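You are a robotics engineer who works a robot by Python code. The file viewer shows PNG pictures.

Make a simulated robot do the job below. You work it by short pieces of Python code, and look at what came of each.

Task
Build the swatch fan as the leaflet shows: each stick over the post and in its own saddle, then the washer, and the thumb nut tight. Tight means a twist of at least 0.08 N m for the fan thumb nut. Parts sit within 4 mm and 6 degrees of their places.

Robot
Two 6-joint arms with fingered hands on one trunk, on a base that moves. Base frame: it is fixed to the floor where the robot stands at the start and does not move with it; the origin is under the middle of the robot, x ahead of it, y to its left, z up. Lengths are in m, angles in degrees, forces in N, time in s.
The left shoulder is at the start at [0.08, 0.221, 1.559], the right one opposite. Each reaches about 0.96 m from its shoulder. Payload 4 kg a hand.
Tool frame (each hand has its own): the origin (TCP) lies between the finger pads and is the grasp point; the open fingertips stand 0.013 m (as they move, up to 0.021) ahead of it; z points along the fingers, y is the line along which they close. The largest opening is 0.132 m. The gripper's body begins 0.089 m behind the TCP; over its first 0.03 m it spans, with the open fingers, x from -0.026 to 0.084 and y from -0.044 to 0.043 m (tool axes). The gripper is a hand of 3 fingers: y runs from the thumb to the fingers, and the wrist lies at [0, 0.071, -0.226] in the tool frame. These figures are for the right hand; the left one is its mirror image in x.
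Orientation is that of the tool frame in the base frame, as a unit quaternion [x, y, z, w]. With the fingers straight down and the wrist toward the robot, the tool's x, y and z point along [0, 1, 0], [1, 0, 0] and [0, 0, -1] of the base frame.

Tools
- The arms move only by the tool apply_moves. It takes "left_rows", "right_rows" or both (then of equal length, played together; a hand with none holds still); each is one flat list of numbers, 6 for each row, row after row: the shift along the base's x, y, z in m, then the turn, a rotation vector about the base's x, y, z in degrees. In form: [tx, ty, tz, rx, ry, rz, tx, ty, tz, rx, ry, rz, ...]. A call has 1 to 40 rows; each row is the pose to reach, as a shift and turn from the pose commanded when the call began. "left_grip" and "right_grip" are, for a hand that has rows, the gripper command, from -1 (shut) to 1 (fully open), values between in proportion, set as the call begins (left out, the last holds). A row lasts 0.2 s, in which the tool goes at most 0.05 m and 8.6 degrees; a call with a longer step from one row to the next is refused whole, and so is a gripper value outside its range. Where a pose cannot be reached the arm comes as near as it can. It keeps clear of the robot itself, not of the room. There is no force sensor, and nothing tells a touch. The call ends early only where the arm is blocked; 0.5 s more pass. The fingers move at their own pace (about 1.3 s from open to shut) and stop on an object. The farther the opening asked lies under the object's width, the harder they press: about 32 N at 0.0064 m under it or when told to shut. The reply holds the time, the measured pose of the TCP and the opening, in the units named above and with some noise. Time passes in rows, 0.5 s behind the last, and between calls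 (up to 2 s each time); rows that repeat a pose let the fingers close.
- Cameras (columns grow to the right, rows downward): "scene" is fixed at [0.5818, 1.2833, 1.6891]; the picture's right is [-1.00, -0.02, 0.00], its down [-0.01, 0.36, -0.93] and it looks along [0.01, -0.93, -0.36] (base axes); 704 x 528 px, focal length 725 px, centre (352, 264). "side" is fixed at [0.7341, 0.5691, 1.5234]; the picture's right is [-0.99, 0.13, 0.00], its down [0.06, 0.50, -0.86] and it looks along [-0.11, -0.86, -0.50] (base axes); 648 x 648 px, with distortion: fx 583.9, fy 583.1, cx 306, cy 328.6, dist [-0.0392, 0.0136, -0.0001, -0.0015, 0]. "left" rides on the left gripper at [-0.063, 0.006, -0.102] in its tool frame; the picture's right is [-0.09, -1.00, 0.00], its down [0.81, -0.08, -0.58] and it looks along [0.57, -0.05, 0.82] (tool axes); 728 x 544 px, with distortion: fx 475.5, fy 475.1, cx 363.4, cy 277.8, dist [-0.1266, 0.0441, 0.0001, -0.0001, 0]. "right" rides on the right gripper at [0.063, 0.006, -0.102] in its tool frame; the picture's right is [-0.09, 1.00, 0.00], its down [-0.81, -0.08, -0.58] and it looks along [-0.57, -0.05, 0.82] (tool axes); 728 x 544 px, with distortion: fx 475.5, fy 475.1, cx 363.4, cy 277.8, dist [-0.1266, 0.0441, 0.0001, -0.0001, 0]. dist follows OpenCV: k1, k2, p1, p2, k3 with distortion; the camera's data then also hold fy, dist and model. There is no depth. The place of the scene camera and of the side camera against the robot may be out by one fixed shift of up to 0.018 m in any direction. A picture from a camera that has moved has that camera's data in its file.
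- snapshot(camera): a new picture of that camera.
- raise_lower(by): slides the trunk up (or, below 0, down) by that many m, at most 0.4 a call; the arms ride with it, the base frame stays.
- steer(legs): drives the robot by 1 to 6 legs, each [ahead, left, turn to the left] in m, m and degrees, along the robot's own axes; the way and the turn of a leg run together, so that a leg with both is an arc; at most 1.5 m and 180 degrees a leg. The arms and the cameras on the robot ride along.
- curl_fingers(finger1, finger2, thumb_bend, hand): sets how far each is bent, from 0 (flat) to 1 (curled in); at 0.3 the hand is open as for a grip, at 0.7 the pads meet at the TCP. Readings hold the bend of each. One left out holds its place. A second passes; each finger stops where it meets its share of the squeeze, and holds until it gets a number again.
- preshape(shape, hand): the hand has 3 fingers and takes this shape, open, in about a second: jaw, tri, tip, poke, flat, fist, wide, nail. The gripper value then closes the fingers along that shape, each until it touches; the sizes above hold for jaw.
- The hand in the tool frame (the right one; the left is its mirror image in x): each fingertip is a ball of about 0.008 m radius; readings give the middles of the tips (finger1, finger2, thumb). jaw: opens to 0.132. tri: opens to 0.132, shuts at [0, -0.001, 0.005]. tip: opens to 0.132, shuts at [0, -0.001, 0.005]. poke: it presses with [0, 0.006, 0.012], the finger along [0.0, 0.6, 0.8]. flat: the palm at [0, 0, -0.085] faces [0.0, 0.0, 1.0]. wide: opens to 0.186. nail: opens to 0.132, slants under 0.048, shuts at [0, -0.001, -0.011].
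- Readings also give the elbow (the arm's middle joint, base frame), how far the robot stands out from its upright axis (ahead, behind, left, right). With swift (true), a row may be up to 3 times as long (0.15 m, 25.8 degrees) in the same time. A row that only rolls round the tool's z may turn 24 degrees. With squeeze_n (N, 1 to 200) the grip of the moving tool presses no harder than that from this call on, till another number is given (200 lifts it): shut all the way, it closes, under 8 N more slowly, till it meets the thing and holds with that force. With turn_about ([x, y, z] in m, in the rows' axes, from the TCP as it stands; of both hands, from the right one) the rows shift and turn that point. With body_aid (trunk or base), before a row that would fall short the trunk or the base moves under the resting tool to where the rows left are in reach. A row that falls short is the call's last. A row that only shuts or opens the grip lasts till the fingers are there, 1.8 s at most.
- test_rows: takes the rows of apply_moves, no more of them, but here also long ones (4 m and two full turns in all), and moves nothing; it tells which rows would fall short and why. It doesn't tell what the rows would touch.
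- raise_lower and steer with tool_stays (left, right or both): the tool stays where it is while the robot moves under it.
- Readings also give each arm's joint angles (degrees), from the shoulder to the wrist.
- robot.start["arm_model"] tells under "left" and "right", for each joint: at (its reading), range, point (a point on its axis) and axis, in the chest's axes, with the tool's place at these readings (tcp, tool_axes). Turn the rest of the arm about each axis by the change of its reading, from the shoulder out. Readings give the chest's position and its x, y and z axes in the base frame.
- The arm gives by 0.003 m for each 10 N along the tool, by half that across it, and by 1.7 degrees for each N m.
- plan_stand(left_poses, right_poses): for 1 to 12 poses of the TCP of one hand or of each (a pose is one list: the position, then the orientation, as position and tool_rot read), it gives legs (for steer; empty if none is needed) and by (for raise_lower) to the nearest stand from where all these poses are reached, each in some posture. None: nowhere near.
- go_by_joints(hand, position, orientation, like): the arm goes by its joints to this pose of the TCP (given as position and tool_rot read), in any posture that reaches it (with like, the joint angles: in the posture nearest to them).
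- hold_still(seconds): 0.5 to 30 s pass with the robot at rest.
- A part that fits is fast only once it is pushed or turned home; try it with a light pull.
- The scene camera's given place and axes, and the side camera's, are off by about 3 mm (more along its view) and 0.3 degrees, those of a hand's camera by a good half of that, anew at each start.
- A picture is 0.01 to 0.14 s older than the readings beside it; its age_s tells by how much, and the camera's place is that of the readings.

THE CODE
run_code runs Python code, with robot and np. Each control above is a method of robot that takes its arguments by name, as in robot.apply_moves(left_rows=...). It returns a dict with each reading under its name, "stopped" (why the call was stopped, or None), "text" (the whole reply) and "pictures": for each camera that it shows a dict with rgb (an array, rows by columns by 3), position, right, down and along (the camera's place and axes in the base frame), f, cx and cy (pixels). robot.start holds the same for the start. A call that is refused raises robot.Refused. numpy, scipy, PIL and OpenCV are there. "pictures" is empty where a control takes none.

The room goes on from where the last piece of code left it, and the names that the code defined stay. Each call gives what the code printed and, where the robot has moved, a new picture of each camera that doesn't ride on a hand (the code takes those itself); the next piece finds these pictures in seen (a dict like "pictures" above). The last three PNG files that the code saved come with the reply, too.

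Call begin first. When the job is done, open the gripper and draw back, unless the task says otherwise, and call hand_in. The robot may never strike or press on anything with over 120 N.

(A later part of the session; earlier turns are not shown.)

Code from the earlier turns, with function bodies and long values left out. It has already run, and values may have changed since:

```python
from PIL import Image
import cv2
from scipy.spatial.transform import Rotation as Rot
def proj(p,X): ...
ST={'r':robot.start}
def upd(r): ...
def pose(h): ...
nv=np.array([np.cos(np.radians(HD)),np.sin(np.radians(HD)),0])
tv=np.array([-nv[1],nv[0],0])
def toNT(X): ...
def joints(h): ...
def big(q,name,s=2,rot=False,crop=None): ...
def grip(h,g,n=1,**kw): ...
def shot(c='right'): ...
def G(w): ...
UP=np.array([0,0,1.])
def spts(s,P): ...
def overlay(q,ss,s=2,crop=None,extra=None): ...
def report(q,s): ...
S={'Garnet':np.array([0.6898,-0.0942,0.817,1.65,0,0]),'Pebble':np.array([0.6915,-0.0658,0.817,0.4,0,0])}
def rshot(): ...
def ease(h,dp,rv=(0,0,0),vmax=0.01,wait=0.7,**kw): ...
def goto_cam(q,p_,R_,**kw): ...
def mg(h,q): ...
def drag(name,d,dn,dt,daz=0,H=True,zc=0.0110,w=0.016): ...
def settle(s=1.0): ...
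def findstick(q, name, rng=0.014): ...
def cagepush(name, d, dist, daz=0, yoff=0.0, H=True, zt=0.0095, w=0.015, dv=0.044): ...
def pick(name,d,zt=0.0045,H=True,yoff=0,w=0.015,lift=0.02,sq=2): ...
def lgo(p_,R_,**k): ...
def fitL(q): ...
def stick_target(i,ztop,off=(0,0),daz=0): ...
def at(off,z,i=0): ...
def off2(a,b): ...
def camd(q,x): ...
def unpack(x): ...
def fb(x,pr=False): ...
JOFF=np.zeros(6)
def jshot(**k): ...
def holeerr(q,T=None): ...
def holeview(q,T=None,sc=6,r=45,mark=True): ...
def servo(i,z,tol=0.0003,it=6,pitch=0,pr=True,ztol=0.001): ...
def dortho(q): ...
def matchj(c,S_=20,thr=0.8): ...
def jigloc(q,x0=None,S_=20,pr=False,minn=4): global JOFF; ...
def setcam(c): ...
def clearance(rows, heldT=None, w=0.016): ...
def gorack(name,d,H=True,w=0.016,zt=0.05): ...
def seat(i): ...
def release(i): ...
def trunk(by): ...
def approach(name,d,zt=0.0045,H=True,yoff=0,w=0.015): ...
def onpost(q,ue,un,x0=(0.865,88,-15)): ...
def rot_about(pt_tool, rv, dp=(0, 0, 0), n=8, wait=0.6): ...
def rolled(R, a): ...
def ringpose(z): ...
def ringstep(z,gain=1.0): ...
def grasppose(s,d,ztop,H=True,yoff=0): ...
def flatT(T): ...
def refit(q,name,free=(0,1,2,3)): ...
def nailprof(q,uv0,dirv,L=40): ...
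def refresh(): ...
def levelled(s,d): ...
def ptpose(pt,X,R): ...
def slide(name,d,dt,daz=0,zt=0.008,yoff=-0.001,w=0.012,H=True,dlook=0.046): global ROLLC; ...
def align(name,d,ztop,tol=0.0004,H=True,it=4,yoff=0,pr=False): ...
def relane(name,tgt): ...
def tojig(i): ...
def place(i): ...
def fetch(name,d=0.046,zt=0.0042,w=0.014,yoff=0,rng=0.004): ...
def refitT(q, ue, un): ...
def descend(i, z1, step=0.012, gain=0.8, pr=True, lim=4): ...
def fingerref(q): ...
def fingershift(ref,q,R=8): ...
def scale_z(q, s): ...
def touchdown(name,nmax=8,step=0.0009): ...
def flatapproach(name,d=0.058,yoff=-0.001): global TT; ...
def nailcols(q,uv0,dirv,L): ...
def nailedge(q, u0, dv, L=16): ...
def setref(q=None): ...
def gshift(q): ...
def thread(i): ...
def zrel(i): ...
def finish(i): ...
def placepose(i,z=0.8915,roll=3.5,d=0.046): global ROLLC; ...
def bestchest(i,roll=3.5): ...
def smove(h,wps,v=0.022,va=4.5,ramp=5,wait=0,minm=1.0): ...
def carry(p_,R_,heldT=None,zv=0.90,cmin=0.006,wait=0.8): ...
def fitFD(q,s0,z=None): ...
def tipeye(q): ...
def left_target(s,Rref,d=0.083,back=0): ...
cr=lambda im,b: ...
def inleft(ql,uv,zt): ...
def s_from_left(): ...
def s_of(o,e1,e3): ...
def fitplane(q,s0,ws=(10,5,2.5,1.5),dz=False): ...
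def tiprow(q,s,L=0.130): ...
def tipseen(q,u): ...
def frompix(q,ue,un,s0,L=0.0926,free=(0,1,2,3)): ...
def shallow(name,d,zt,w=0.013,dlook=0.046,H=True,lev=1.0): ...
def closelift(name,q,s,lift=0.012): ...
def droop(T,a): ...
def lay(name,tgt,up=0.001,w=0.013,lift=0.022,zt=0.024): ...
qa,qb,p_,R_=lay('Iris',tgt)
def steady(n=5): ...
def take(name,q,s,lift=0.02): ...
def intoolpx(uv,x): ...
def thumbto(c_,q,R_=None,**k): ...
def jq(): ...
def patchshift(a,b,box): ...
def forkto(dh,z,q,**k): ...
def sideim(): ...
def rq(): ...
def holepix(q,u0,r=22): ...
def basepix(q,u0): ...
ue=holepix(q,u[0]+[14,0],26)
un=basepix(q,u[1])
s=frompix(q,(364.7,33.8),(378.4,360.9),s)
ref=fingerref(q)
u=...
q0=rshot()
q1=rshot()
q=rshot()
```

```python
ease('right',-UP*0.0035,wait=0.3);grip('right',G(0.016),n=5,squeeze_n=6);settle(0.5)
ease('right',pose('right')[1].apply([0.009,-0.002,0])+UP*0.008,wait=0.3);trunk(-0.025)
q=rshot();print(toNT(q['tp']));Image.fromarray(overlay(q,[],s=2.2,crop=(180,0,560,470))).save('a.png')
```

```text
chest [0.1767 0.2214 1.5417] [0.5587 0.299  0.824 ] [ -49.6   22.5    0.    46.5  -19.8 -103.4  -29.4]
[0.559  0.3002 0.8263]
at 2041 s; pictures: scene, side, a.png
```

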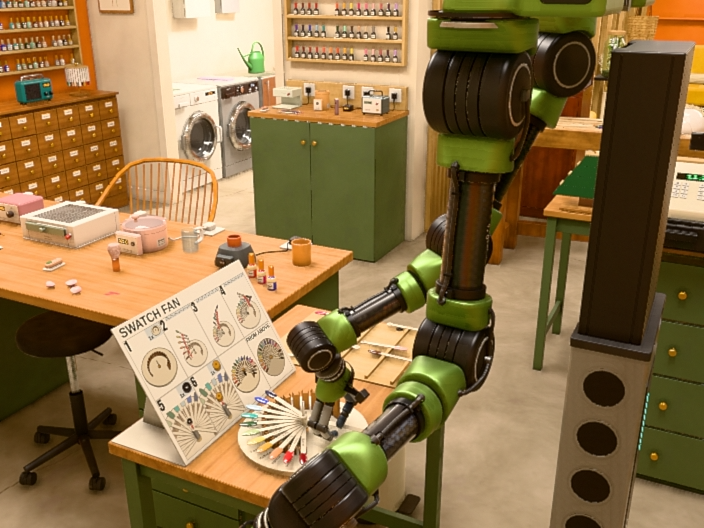

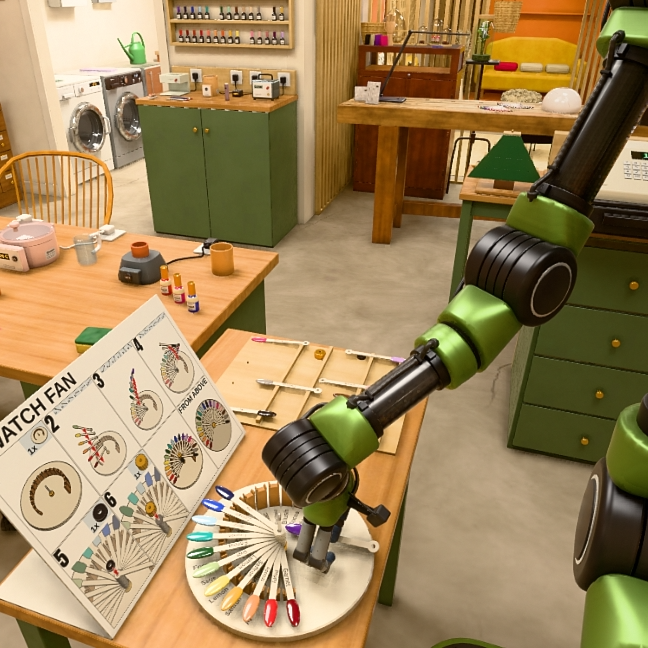

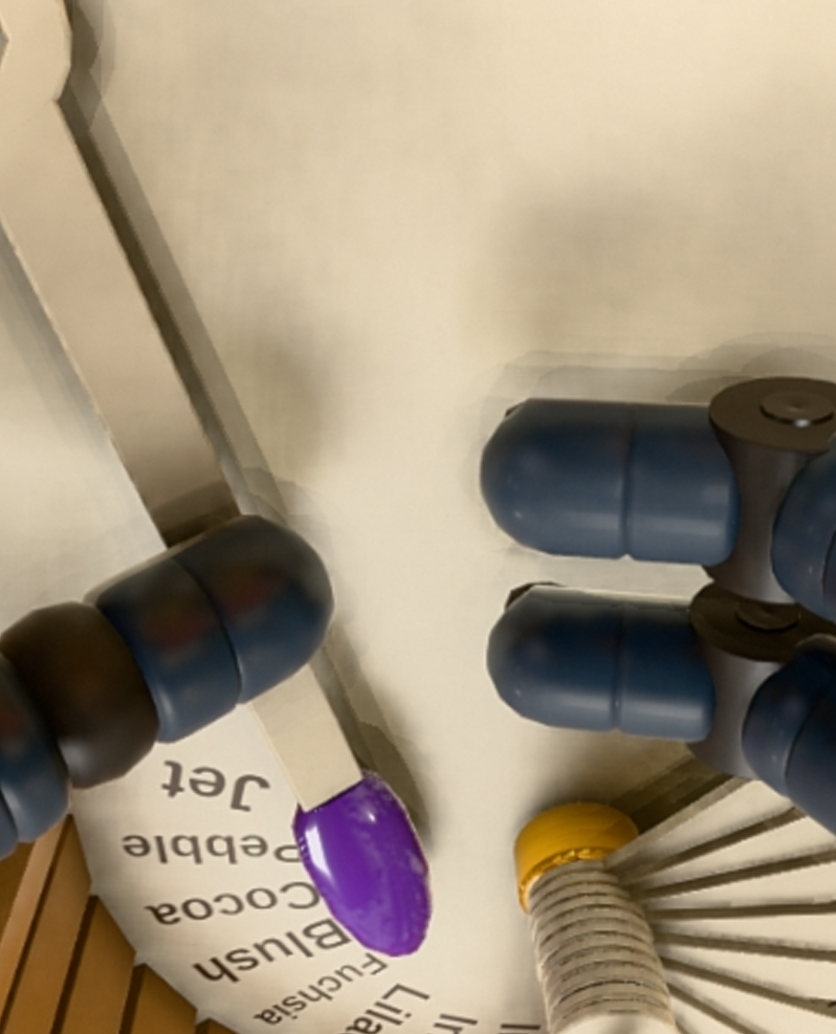

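```python
a=shot('side')['rgb'][490:600,260:400];b=shot('scene')['rgb'][380:460,280:382]
Image.fromarray(np.vstack([cv2.resize(a,(1120,880),interpolation=cv2.INTER_CUBIC)])).save('a.png');Image.fromarray(cv2.resize(b,None,fx=8,fy=8,interpolation=cv2.INTER_CUBIC)).save('b.png');big(rshot(),'c.png',1.5)
```

```text
at 2041 s; pictures: a.png, b.png, c.png
```

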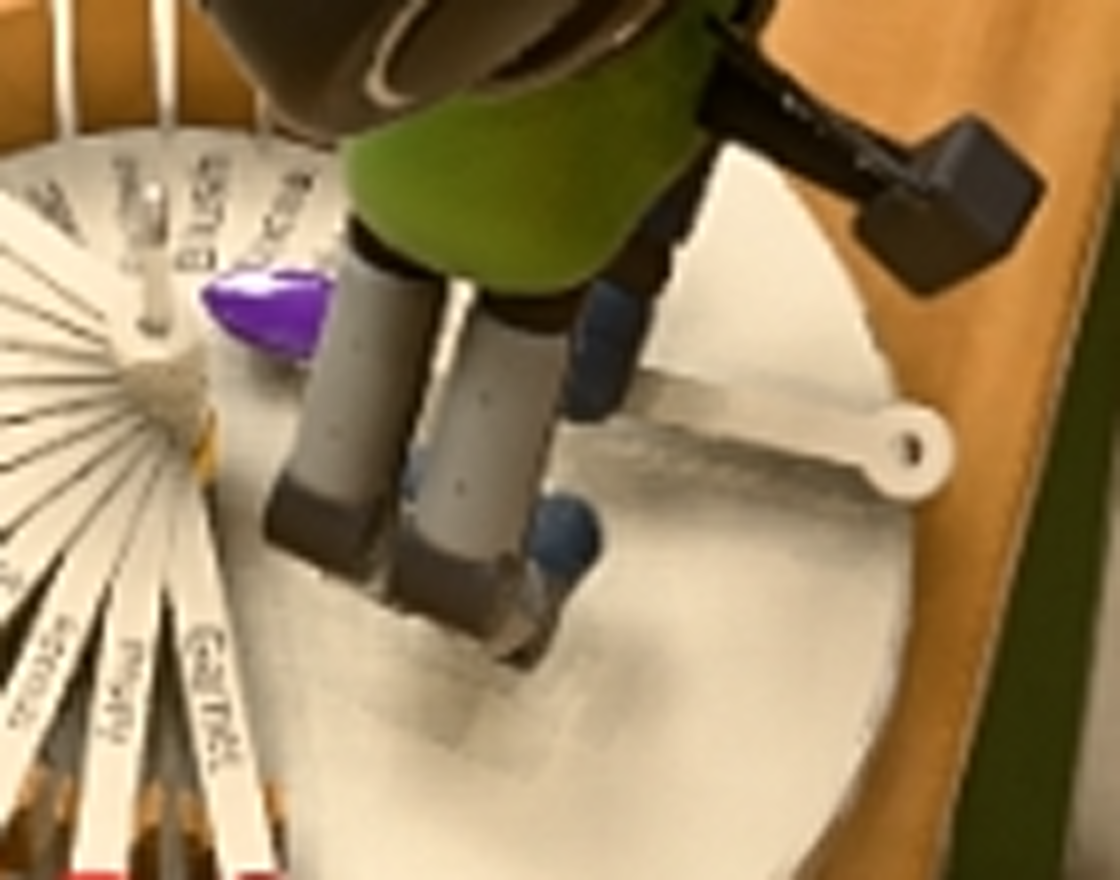

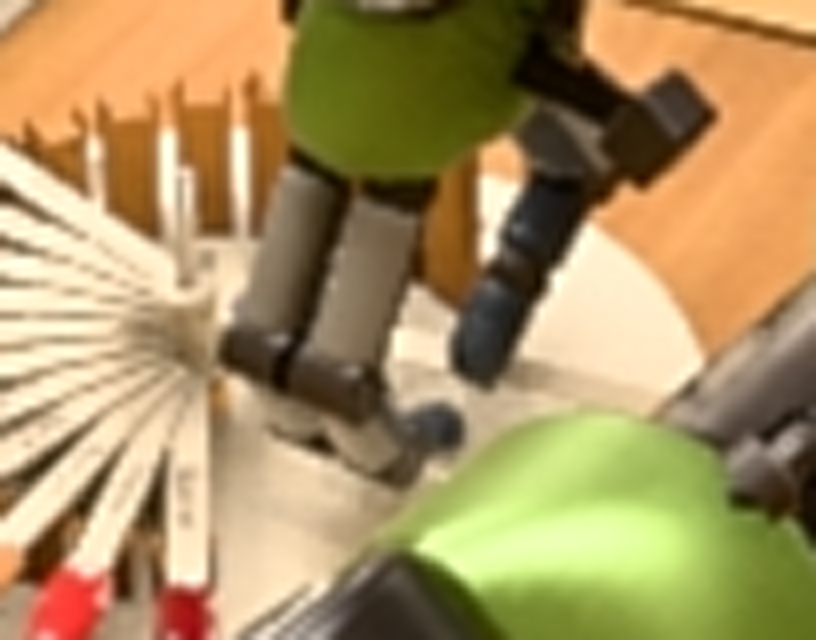

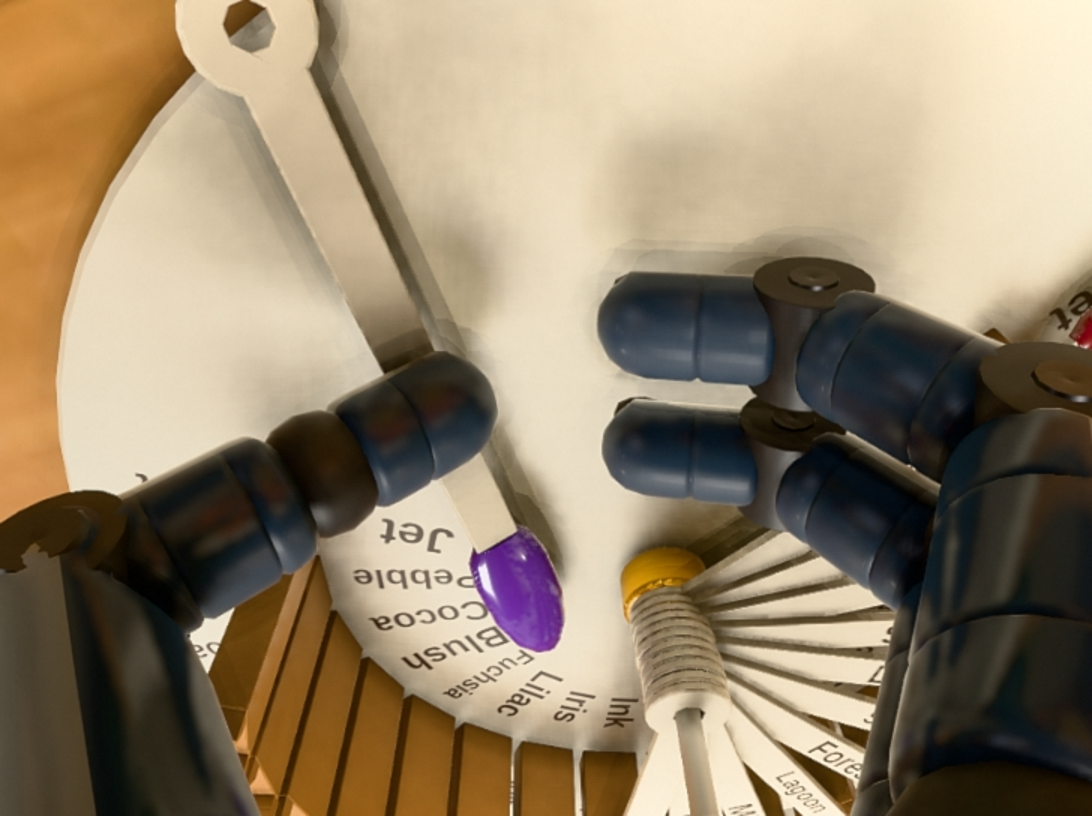

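```python
import inspect, linecache
q=rshot();big(q,'a.png',1.5)
big(shot('side'),'b.png',4,crop=(200,400,480,620))
big(shot('scene'),'c.png',5,crop=(300,280,480,420))
print(ST['r']['text'])
print(toNT(pose('right')[0]))
```

```text
time_s: 2041.1
left_position: [0.6979, 0.5989, 0.918]
left_tool_rot: [-0.593, 0.805, 0.008, 0.029]
left_gripper_width: 0.015
left_shape: jaw
left_bend: [0.65, 0.66, 0.65]
left_fingertips: [[-0.0124, 0.0161, 0.0063], [0.0123, 0.0166, 0.0055], [-0.0009, -0.0168, 0.0034]]
left_joint angles: [85.0, -0.2, 0.0, 92.7, 39.8, -80.3, 100.2]
left_elbow: [0.441, 0.3156, 1.1661]
right_position: [0.6332, 0.0238, 0.824]
right_tool_rot: [0.306, 0.952, 0.002, 0.002]
right_gripper_width: 0.0161
right_shape: nail
right_bend: [0.71, 0.71, 0.51]
right_fingertips: [[0.0122, 0.016, -0.0114], [-0.0127, 0.016, -0.011], [0.0003, -0.0167, -0.0121]]
right_joint angles: [-49.6, 22.5, 0.0, 46.5, -19.8, -103.4, -29.4]
right_elbow: [0.3931, -0.0439, 1.2103]
trunk travel left (down, up): [-0.793, 0.047]
robot x, y, heading: [0.2455, 0.1217, -26.4]
stands out: [0.453, 0.29, 0.707, 0.319]
chest position: [0.2559, 0.1215, 1.5417]
chest axes: [[0.898, -0.4399, -0.0013], [0.4399, 0.898, -0.0017], [0.0019, 0.0009, 1.0]]
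[0.5587 0.299  0.824 ]
at 2041 s; pictures: a.png, b.png, c.png
```

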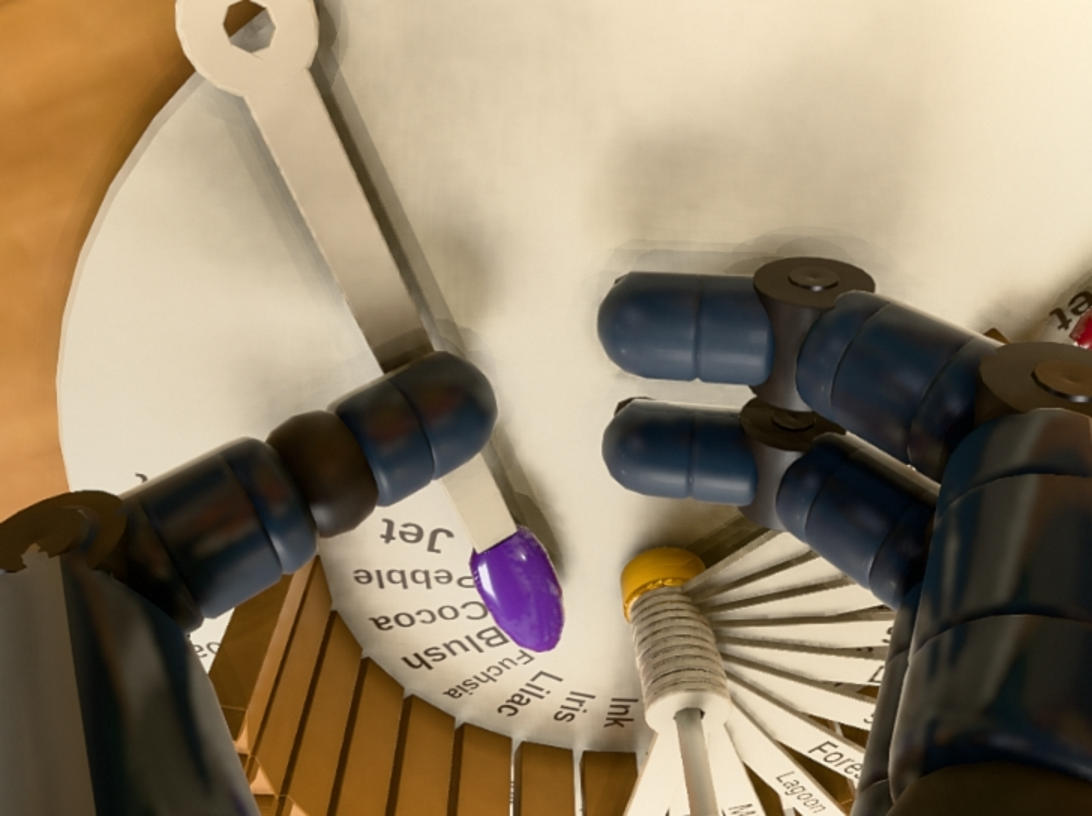

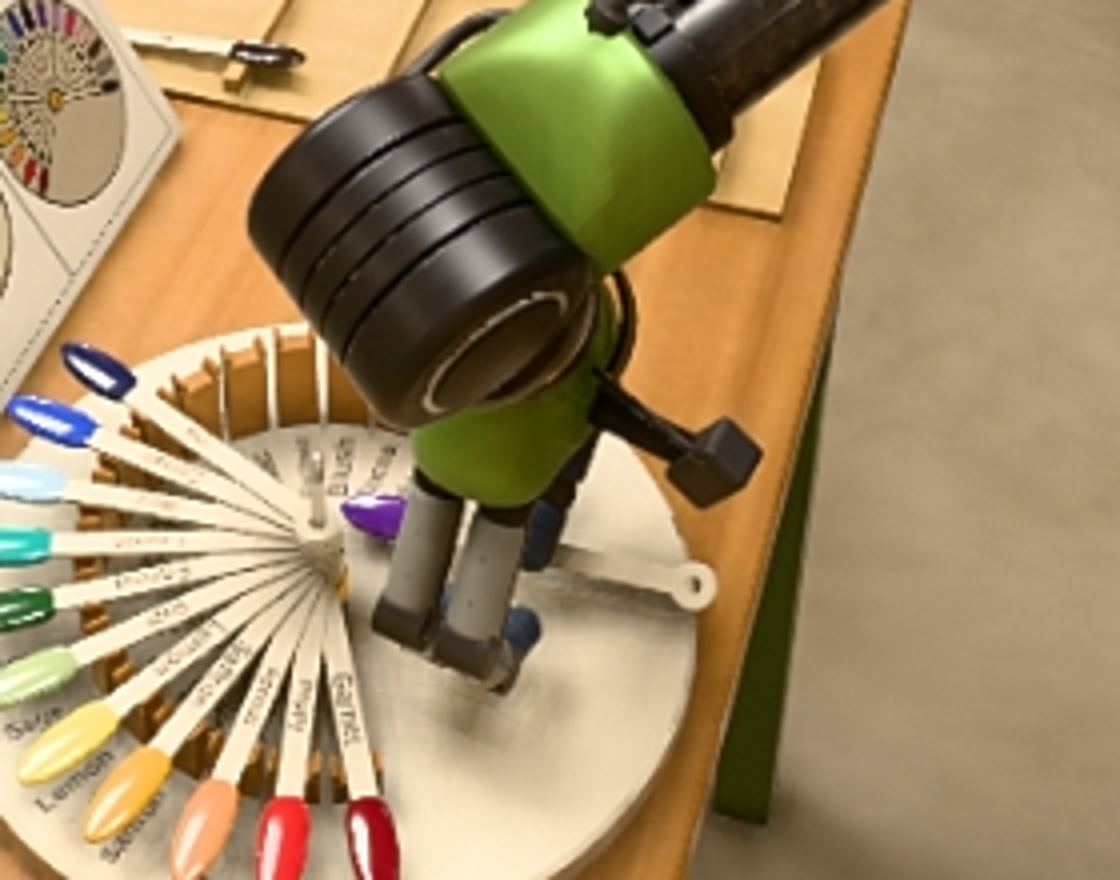

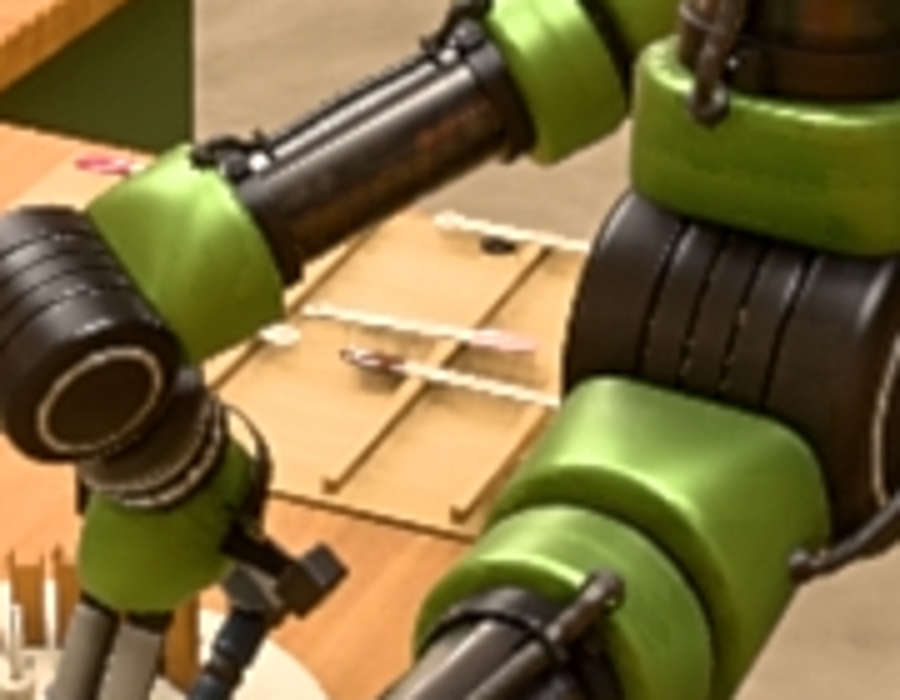

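```python
q0=rshot()
ease('right',(0,0,0.006),wait=1.0)
ease('right',(0,0,-0.004),wait=0.2);ease('right',(0,0,0.004),wait=3.0)
q1=rshot()
Image.fromarray(np.hstack([q0['rgb'],q1['rgb']])).save('a.png')
```

```text
at 2049 s; pictures: scene, side, a.png
```

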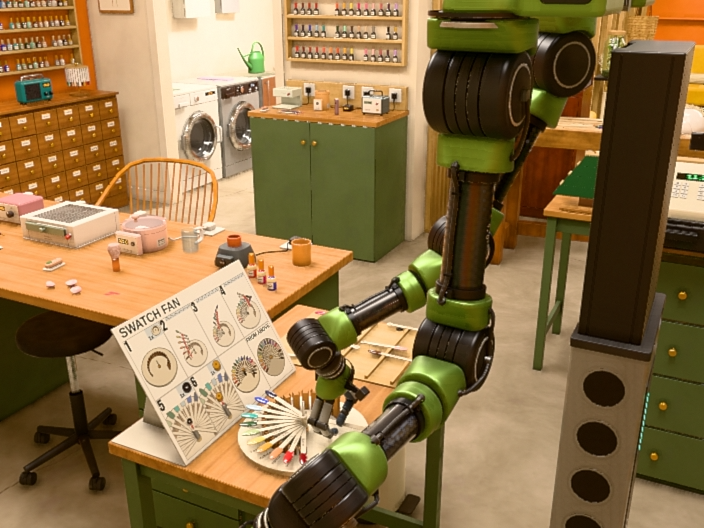

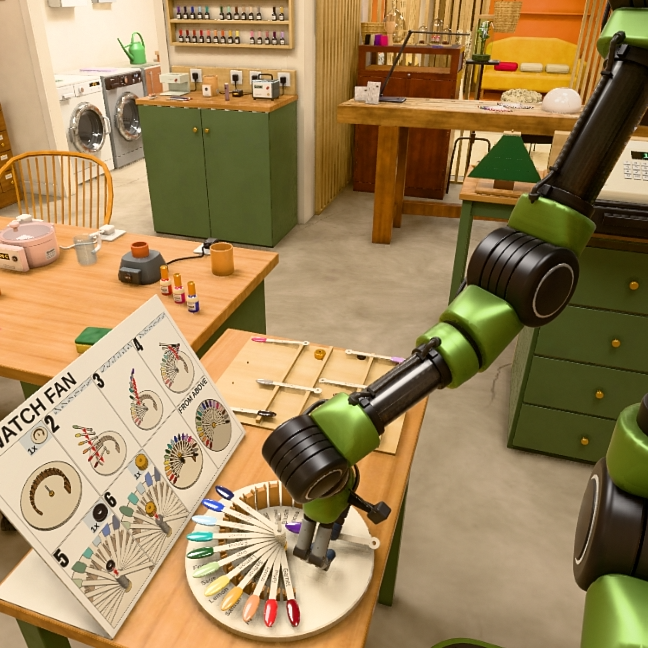

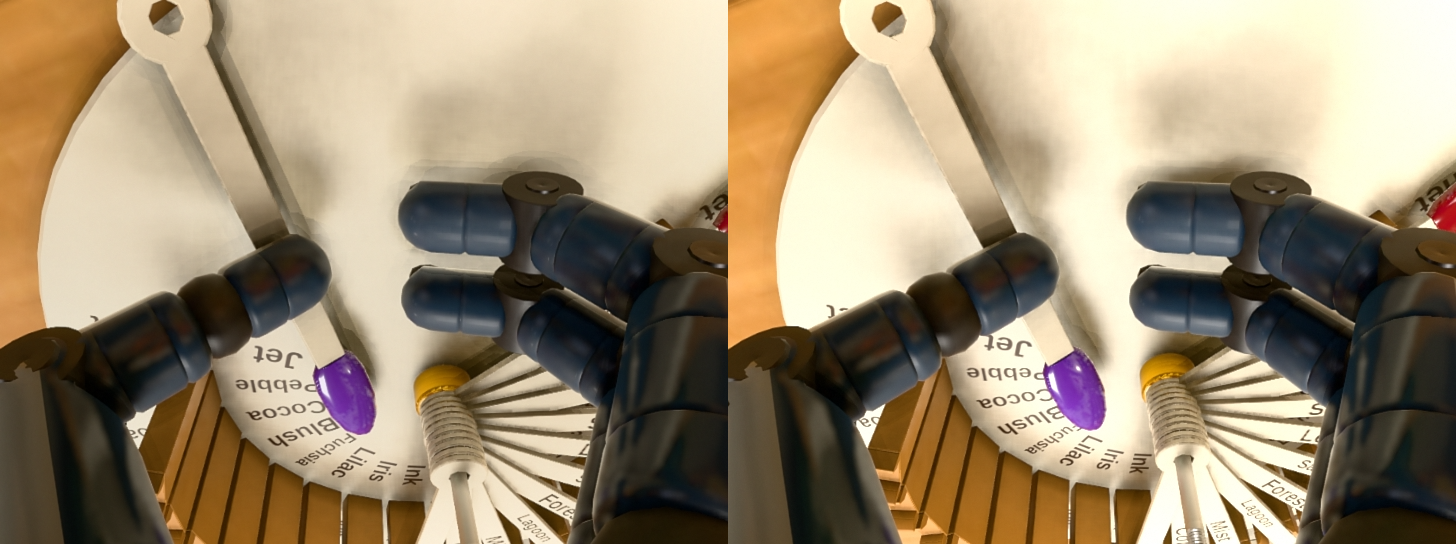

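```python
ease('right',(0,0,-0.007),wait=1.0)
q1=rshot();big(q1,'a.png',1.5)
ks=sorted([int(k[4:]) for k in linecache.cache if k.startswith('code') and k[4:].isdigit()]);print(ks[-12:])
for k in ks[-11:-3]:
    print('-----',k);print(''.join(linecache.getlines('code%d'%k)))
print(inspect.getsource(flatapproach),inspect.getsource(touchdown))
```

```text
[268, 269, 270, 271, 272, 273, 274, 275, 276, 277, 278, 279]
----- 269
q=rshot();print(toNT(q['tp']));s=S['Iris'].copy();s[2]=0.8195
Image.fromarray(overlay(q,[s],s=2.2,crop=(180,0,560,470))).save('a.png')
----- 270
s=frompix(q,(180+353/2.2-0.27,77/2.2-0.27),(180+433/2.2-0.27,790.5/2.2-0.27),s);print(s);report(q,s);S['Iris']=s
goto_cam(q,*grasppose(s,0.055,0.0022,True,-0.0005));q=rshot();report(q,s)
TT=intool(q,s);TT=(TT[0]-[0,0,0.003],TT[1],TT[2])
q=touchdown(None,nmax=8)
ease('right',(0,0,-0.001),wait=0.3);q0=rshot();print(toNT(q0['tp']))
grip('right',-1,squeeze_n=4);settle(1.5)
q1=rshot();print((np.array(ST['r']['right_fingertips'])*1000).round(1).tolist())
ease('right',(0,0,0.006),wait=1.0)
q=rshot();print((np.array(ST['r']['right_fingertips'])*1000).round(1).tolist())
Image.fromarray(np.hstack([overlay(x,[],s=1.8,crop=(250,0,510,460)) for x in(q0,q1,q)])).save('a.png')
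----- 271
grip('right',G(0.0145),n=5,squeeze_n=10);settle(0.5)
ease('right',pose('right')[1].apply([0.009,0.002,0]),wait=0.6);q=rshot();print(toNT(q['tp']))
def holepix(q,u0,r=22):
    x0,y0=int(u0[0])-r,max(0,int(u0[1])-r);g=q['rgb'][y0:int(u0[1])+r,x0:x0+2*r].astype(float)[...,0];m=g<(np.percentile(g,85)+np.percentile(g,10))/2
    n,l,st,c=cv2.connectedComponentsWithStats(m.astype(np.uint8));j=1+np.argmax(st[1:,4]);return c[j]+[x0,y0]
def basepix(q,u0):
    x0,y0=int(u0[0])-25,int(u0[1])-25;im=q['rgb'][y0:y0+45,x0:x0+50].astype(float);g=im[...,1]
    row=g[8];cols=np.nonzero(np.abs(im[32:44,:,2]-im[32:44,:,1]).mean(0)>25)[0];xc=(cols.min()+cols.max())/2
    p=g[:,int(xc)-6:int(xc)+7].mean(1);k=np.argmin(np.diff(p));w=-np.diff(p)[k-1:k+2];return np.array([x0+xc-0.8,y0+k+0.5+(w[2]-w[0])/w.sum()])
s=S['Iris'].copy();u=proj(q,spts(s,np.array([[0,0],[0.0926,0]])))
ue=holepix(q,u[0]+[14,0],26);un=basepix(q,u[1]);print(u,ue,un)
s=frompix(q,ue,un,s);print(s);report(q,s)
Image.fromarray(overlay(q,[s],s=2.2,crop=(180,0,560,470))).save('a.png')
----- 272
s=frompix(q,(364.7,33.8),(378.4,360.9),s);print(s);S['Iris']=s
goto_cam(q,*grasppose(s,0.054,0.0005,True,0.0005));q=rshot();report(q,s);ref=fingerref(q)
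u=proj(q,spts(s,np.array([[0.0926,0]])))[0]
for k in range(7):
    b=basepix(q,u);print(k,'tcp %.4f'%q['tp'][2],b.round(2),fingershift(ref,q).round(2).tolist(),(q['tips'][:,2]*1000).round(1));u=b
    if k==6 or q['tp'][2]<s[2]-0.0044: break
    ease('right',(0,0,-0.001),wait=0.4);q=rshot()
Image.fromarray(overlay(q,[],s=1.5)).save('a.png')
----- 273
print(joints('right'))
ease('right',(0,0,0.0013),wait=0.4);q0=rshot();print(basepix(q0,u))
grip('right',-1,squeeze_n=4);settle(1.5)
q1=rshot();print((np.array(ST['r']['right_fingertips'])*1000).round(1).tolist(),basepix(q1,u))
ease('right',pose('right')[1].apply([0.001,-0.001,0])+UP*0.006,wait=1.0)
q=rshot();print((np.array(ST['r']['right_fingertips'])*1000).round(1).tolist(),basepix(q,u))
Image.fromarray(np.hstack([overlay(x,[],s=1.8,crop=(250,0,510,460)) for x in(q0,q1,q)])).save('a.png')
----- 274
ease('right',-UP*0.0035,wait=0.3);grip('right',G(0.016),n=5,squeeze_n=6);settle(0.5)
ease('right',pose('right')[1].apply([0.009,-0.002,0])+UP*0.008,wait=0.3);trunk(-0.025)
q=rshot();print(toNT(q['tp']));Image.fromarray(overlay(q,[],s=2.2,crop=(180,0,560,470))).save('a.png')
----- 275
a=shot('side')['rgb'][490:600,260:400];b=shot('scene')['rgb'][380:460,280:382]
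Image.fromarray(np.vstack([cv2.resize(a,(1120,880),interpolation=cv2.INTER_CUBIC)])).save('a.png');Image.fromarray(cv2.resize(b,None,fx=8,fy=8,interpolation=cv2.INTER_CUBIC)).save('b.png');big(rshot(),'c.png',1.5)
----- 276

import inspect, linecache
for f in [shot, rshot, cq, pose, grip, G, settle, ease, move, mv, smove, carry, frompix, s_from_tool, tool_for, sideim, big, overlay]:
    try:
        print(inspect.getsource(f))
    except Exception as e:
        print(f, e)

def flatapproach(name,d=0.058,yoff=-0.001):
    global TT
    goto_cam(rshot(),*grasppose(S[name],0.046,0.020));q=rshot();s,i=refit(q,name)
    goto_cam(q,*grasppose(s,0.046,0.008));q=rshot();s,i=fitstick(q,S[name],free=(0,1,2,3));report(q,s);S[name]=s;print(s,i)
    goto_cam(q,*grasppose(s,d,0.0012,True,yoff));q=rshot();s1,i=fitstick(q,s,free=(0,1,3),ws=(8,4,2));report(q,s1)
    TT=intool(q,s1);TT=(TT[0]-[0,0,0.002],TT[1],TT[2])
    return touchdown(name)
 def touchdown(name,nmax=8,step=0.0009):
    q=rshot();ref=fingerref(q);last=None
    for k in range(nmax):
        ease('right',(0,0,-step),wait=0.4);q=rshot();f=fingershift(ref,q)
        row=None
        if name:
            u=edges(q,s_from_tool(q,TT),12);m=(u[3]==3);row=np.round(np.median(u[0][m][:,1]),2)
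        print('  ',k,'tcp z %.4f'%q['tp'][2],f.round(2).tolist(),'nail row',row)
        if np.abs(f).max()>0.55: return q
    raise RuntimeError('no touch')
at 2051 s; pictures: scene, side, a.png
```

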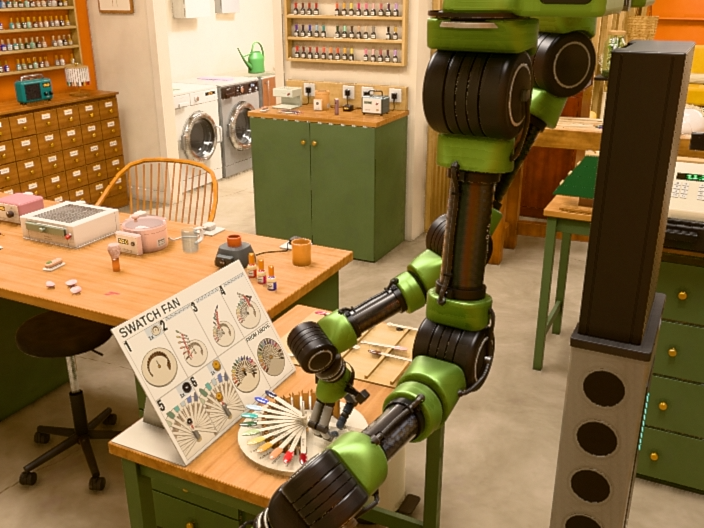

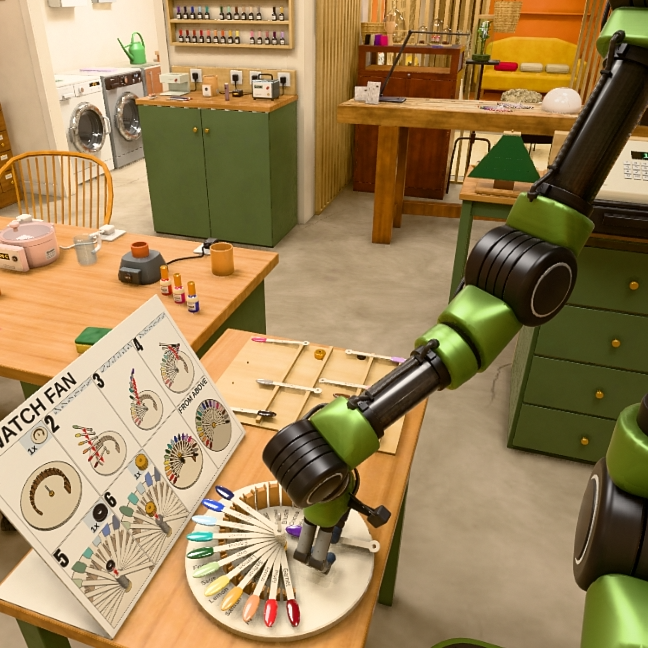

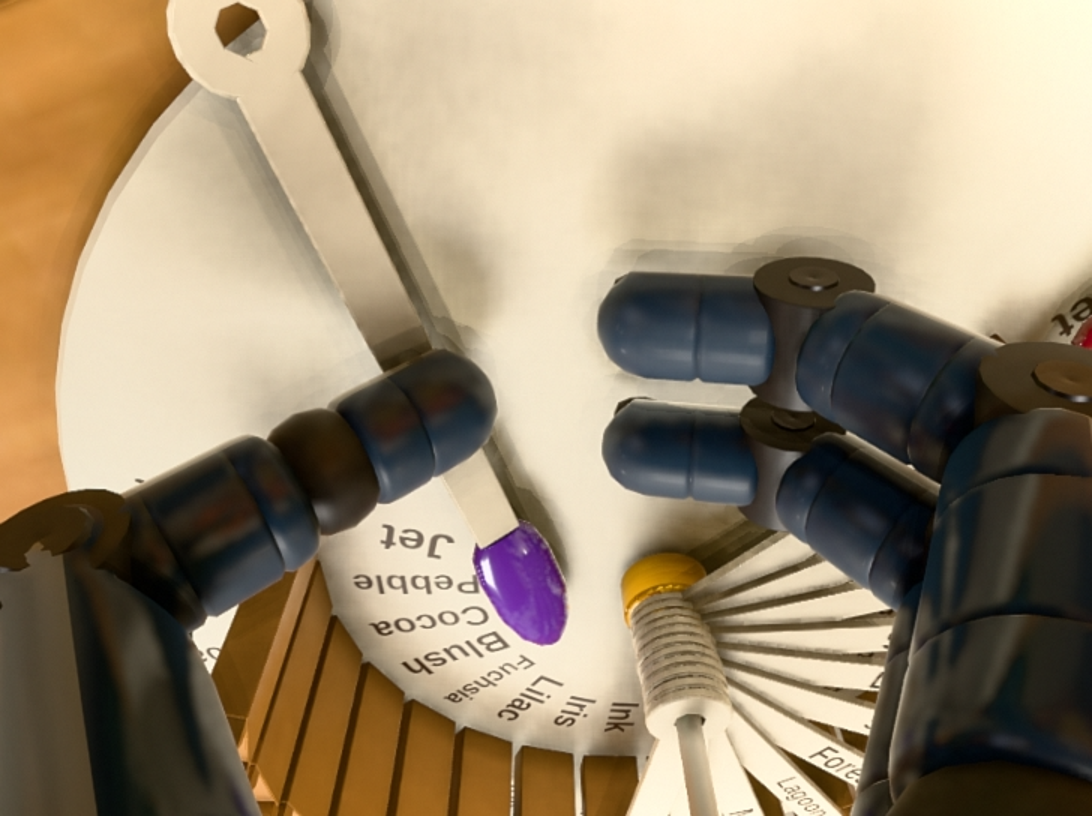

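```python
q=rshot();print(toNT(q['tp']),Rot.from_matrix(q['TR']).apply([0,0,1]).round(3),Rot.from_matrix(q['TR']).apply([0,1,0]).round(3));ref=fingerref(q);ims=[q]
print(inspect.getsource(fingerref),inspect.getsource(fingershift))
for zt in (0.819,0.817,0.8158,0.8148,0.8138):
    ease('right',(0,0,zt-q['tp'][2]),wait=0.4);q=rshot();ims.append(q)
    print('tcp %.4f'%q['tp'][2],fingershift(ref,q).round(2).tolist(),(q['tips']*1000).round(1).tolist())
Image.fromarray(np.vstack([np.hstack([x['rgb'][0:470,90:520] for x in ims[:3]]),np.hstack([x['rgb'][0:470,90:520] for x in ims[3:]])])).save('a.png')
big(shot('side'),'b.png',7,crop=(270,500,400,590))
```

```text
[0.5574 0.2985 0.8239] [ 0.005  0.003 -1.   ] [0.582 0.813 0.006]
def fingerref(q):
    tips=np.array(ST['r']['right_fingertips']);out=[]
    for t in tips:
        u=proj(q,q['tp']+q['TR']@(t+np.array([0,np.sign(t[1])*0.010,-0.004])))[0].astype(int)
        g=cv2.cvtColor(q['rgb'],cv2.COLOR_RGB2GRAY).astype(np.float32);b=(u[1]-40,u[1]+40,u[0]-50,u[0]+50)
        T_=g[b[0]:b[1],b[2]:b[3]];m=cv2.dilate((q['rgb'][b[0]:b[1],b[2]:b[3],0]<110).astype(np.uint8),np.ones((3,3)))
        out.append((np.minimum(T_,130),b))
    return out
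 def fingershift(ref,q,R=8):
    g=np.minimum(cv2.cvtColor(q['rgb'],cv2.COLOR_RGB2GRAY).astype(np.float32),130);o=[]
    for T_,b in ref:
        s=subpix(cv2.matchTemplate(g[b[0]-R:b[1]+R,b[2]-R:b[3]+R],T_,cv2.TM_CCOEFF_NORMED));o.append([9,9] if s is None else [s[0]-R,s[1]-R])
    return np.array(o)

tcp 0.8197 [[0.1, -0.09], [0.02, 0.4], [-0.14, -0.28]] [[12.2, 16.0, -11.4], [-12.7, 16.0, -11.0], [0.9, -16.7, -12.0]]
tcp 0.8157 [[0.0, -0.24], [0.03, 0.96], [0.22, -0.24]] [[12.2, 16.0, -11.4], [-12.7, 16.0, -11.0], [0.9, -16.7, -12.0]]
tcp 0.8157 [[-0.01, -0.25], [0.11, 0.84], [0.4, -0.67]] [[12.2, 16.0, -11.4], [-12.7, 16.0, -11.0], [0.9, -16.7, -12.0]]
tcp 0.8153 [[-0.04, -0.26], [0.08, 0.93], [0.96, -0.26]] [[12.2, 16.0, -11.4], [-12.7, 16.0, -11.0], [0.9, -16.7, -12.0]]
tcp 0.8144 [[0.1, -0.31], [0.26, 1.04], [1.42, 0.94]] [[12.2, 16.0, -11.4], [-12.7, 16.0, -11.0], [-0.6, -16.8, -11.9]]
at 2058 s; pictures: scene, side, a.png, b.png
```

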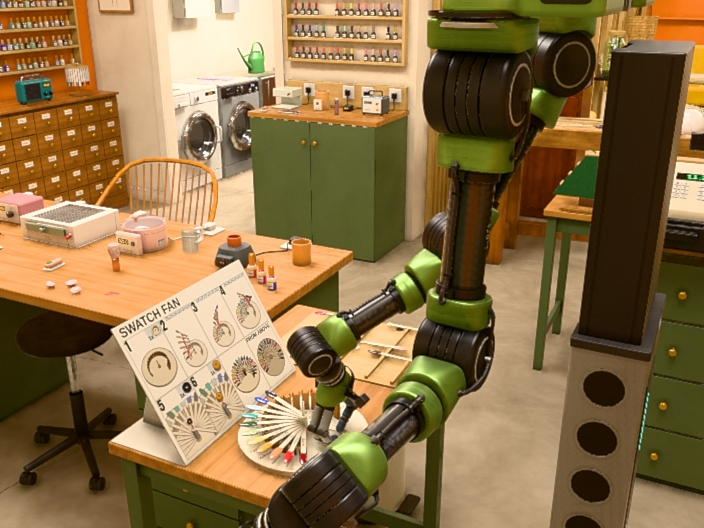

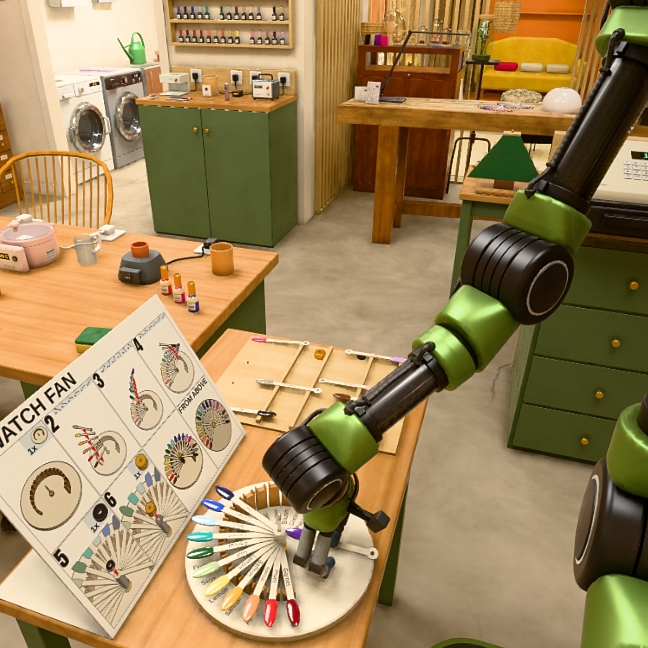

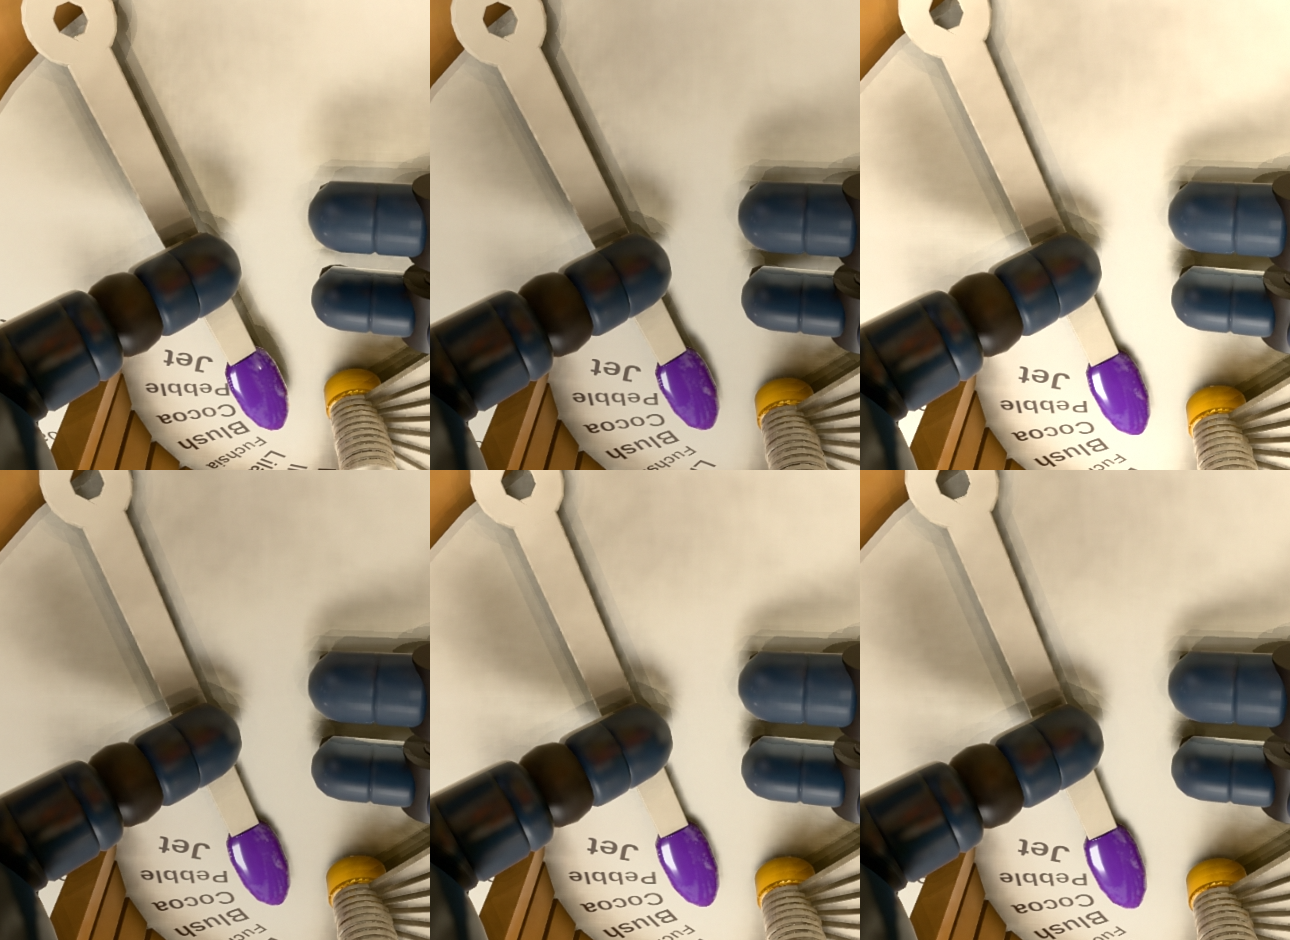

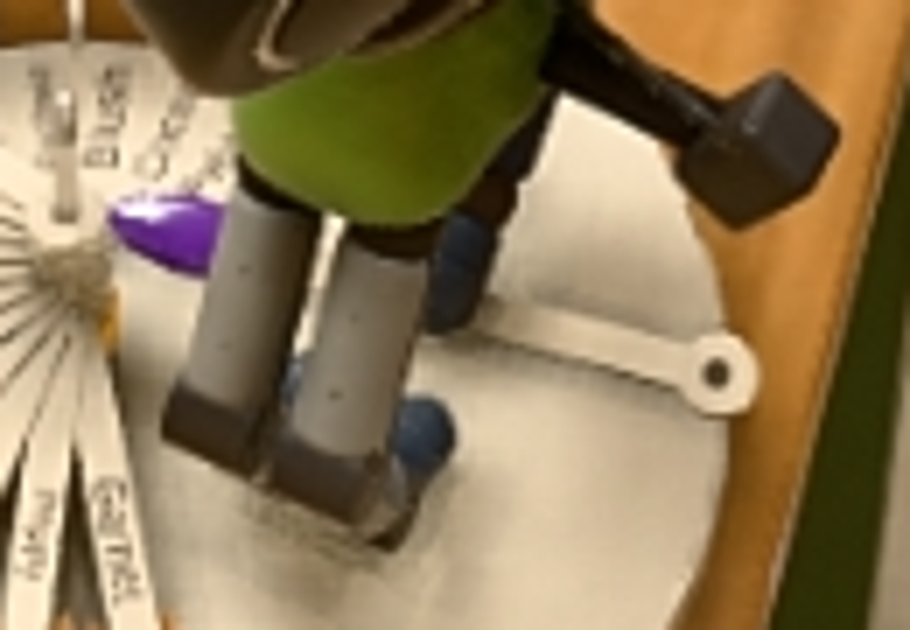

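```python
ims=[rshot()]
ease('right',(0,0,0.005),wait=0.3);ims.append(rshot())
ease('right',tv*0.012-nv*0.000,wait=0.4);q=rshot();ims.append(q);print(toNT(q['tp']))
Image.fromarray(np.hstack([x['rgb'][0:500,60:540] for x in ims])).save('a.png')
```

```text
[0.5568 0.311  0.8194]
at 2062 s; pictures: scene, side, a.png
```

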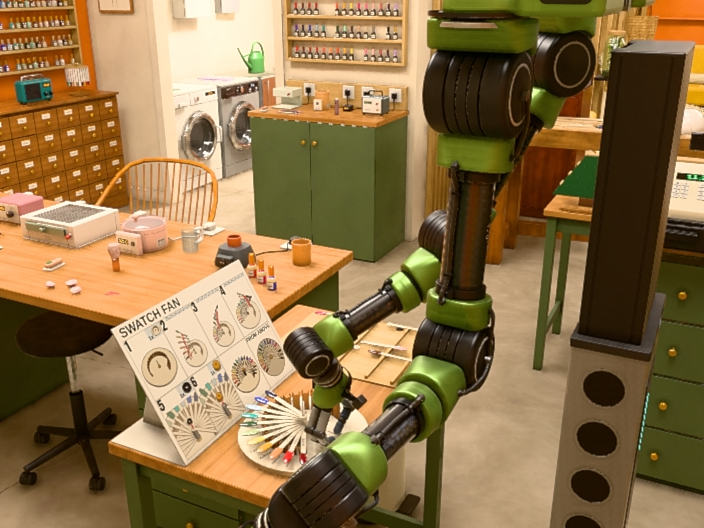

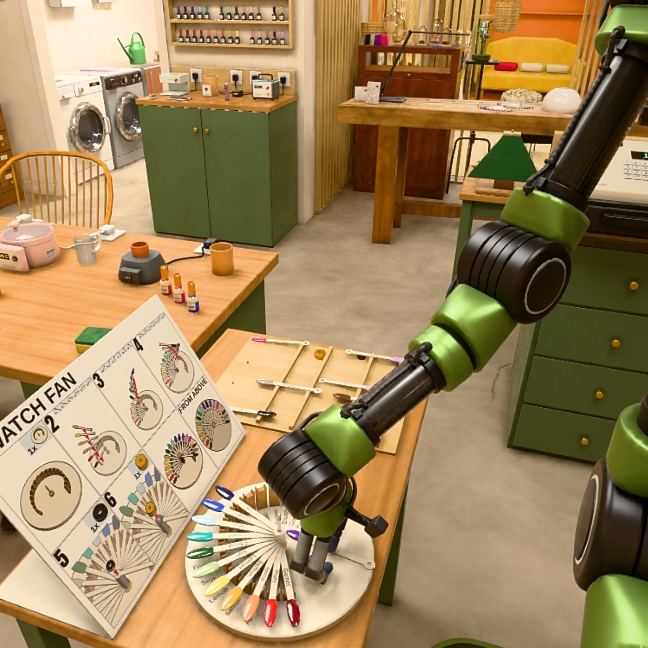

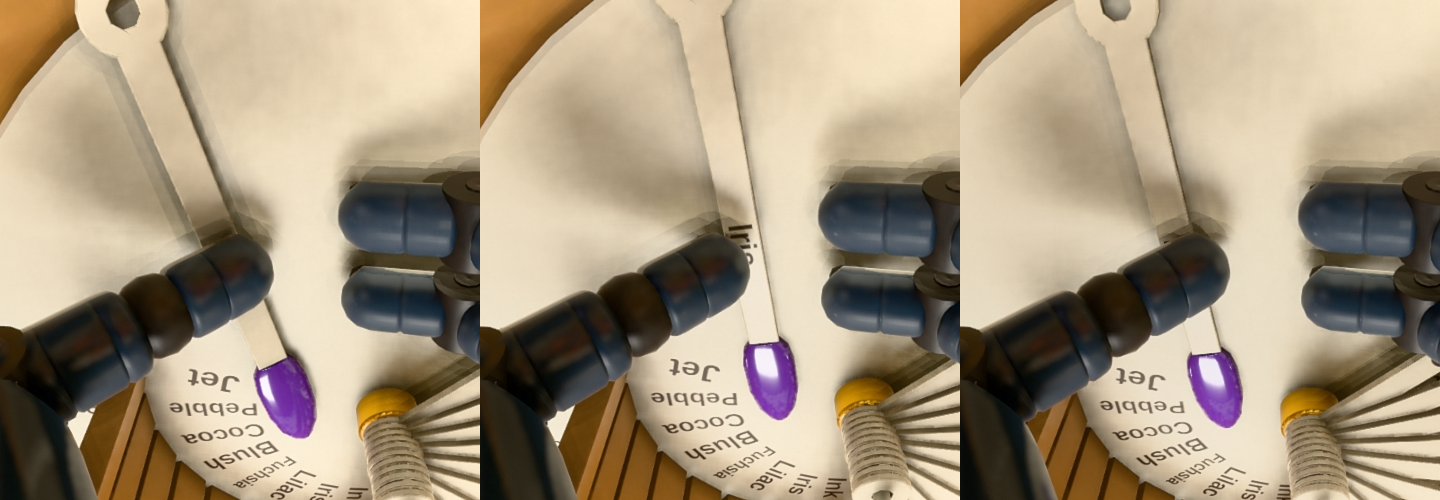

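```python
ease('right',(0,0,0.02),wait=0.5);qa=rshot()
ease('right',UP*0.055-nv*0.03,vmax=0.02,wait=0.3)
grip('right',G(0.016),n=1,squeeze_n=20)
upd(robot.preshape(shape='jaw',hand='right'));grip('right',G(0.016),n=6,squeeze_n=20);settle(0.5)
ROLLC=3.5
qb=rshot()
Image.fromarray(np.hstack([overlay(x,[],s=1.0) for x in(qa,qb)])).save('a.png')
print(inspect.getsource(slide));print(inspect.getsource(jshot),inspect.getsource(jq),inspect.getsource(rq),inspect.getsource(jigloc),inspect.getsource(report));print(JOFF)
```

```text
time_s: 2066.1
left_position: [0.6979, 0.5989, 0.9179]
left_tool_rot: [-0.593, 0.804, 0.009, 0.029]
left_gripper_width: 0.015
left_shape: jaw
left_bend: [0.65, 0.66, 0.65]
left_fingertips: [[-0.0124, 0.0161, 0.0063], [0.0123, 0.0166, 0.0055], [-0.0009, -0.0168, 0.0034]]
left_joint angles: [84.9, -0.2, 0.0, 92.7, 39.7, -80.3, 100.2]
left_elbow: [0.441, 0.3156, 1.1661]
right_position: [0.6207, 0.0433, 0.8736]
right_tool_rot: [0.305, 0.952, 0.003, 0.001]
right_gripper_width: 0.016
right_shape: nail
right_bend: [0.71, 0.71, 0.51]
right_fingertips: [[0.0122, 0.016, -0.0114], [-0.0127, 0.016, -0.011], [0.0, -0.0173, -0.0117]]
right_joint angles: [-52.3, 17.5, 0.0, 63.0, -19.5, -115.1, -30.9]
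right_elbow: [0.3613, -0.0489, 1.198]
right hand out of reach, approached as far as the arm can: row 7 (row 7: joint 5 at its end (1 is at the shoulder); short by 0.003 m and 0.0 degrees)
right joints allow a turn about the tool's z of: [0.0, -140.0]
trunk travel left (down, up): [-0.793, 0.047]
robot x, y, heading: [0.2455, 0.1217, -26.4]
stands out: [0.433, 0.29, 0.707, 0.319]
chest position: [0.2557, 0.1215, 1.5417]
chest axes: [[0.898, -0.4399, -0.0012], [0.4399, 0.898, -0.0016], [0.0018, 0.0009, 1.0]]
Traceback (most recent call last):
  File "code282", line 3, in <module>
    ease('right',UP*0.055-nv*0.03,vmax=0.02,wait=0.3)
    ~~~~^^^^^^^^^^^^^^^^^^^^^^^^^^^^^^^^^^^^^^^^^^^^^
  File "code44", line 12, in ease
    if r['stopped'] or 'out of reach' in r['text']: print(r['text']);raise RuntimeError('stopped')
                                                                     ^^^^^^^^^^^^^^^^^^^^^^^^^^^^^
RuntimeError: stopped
at 2066 s; pictures: scene, side
```

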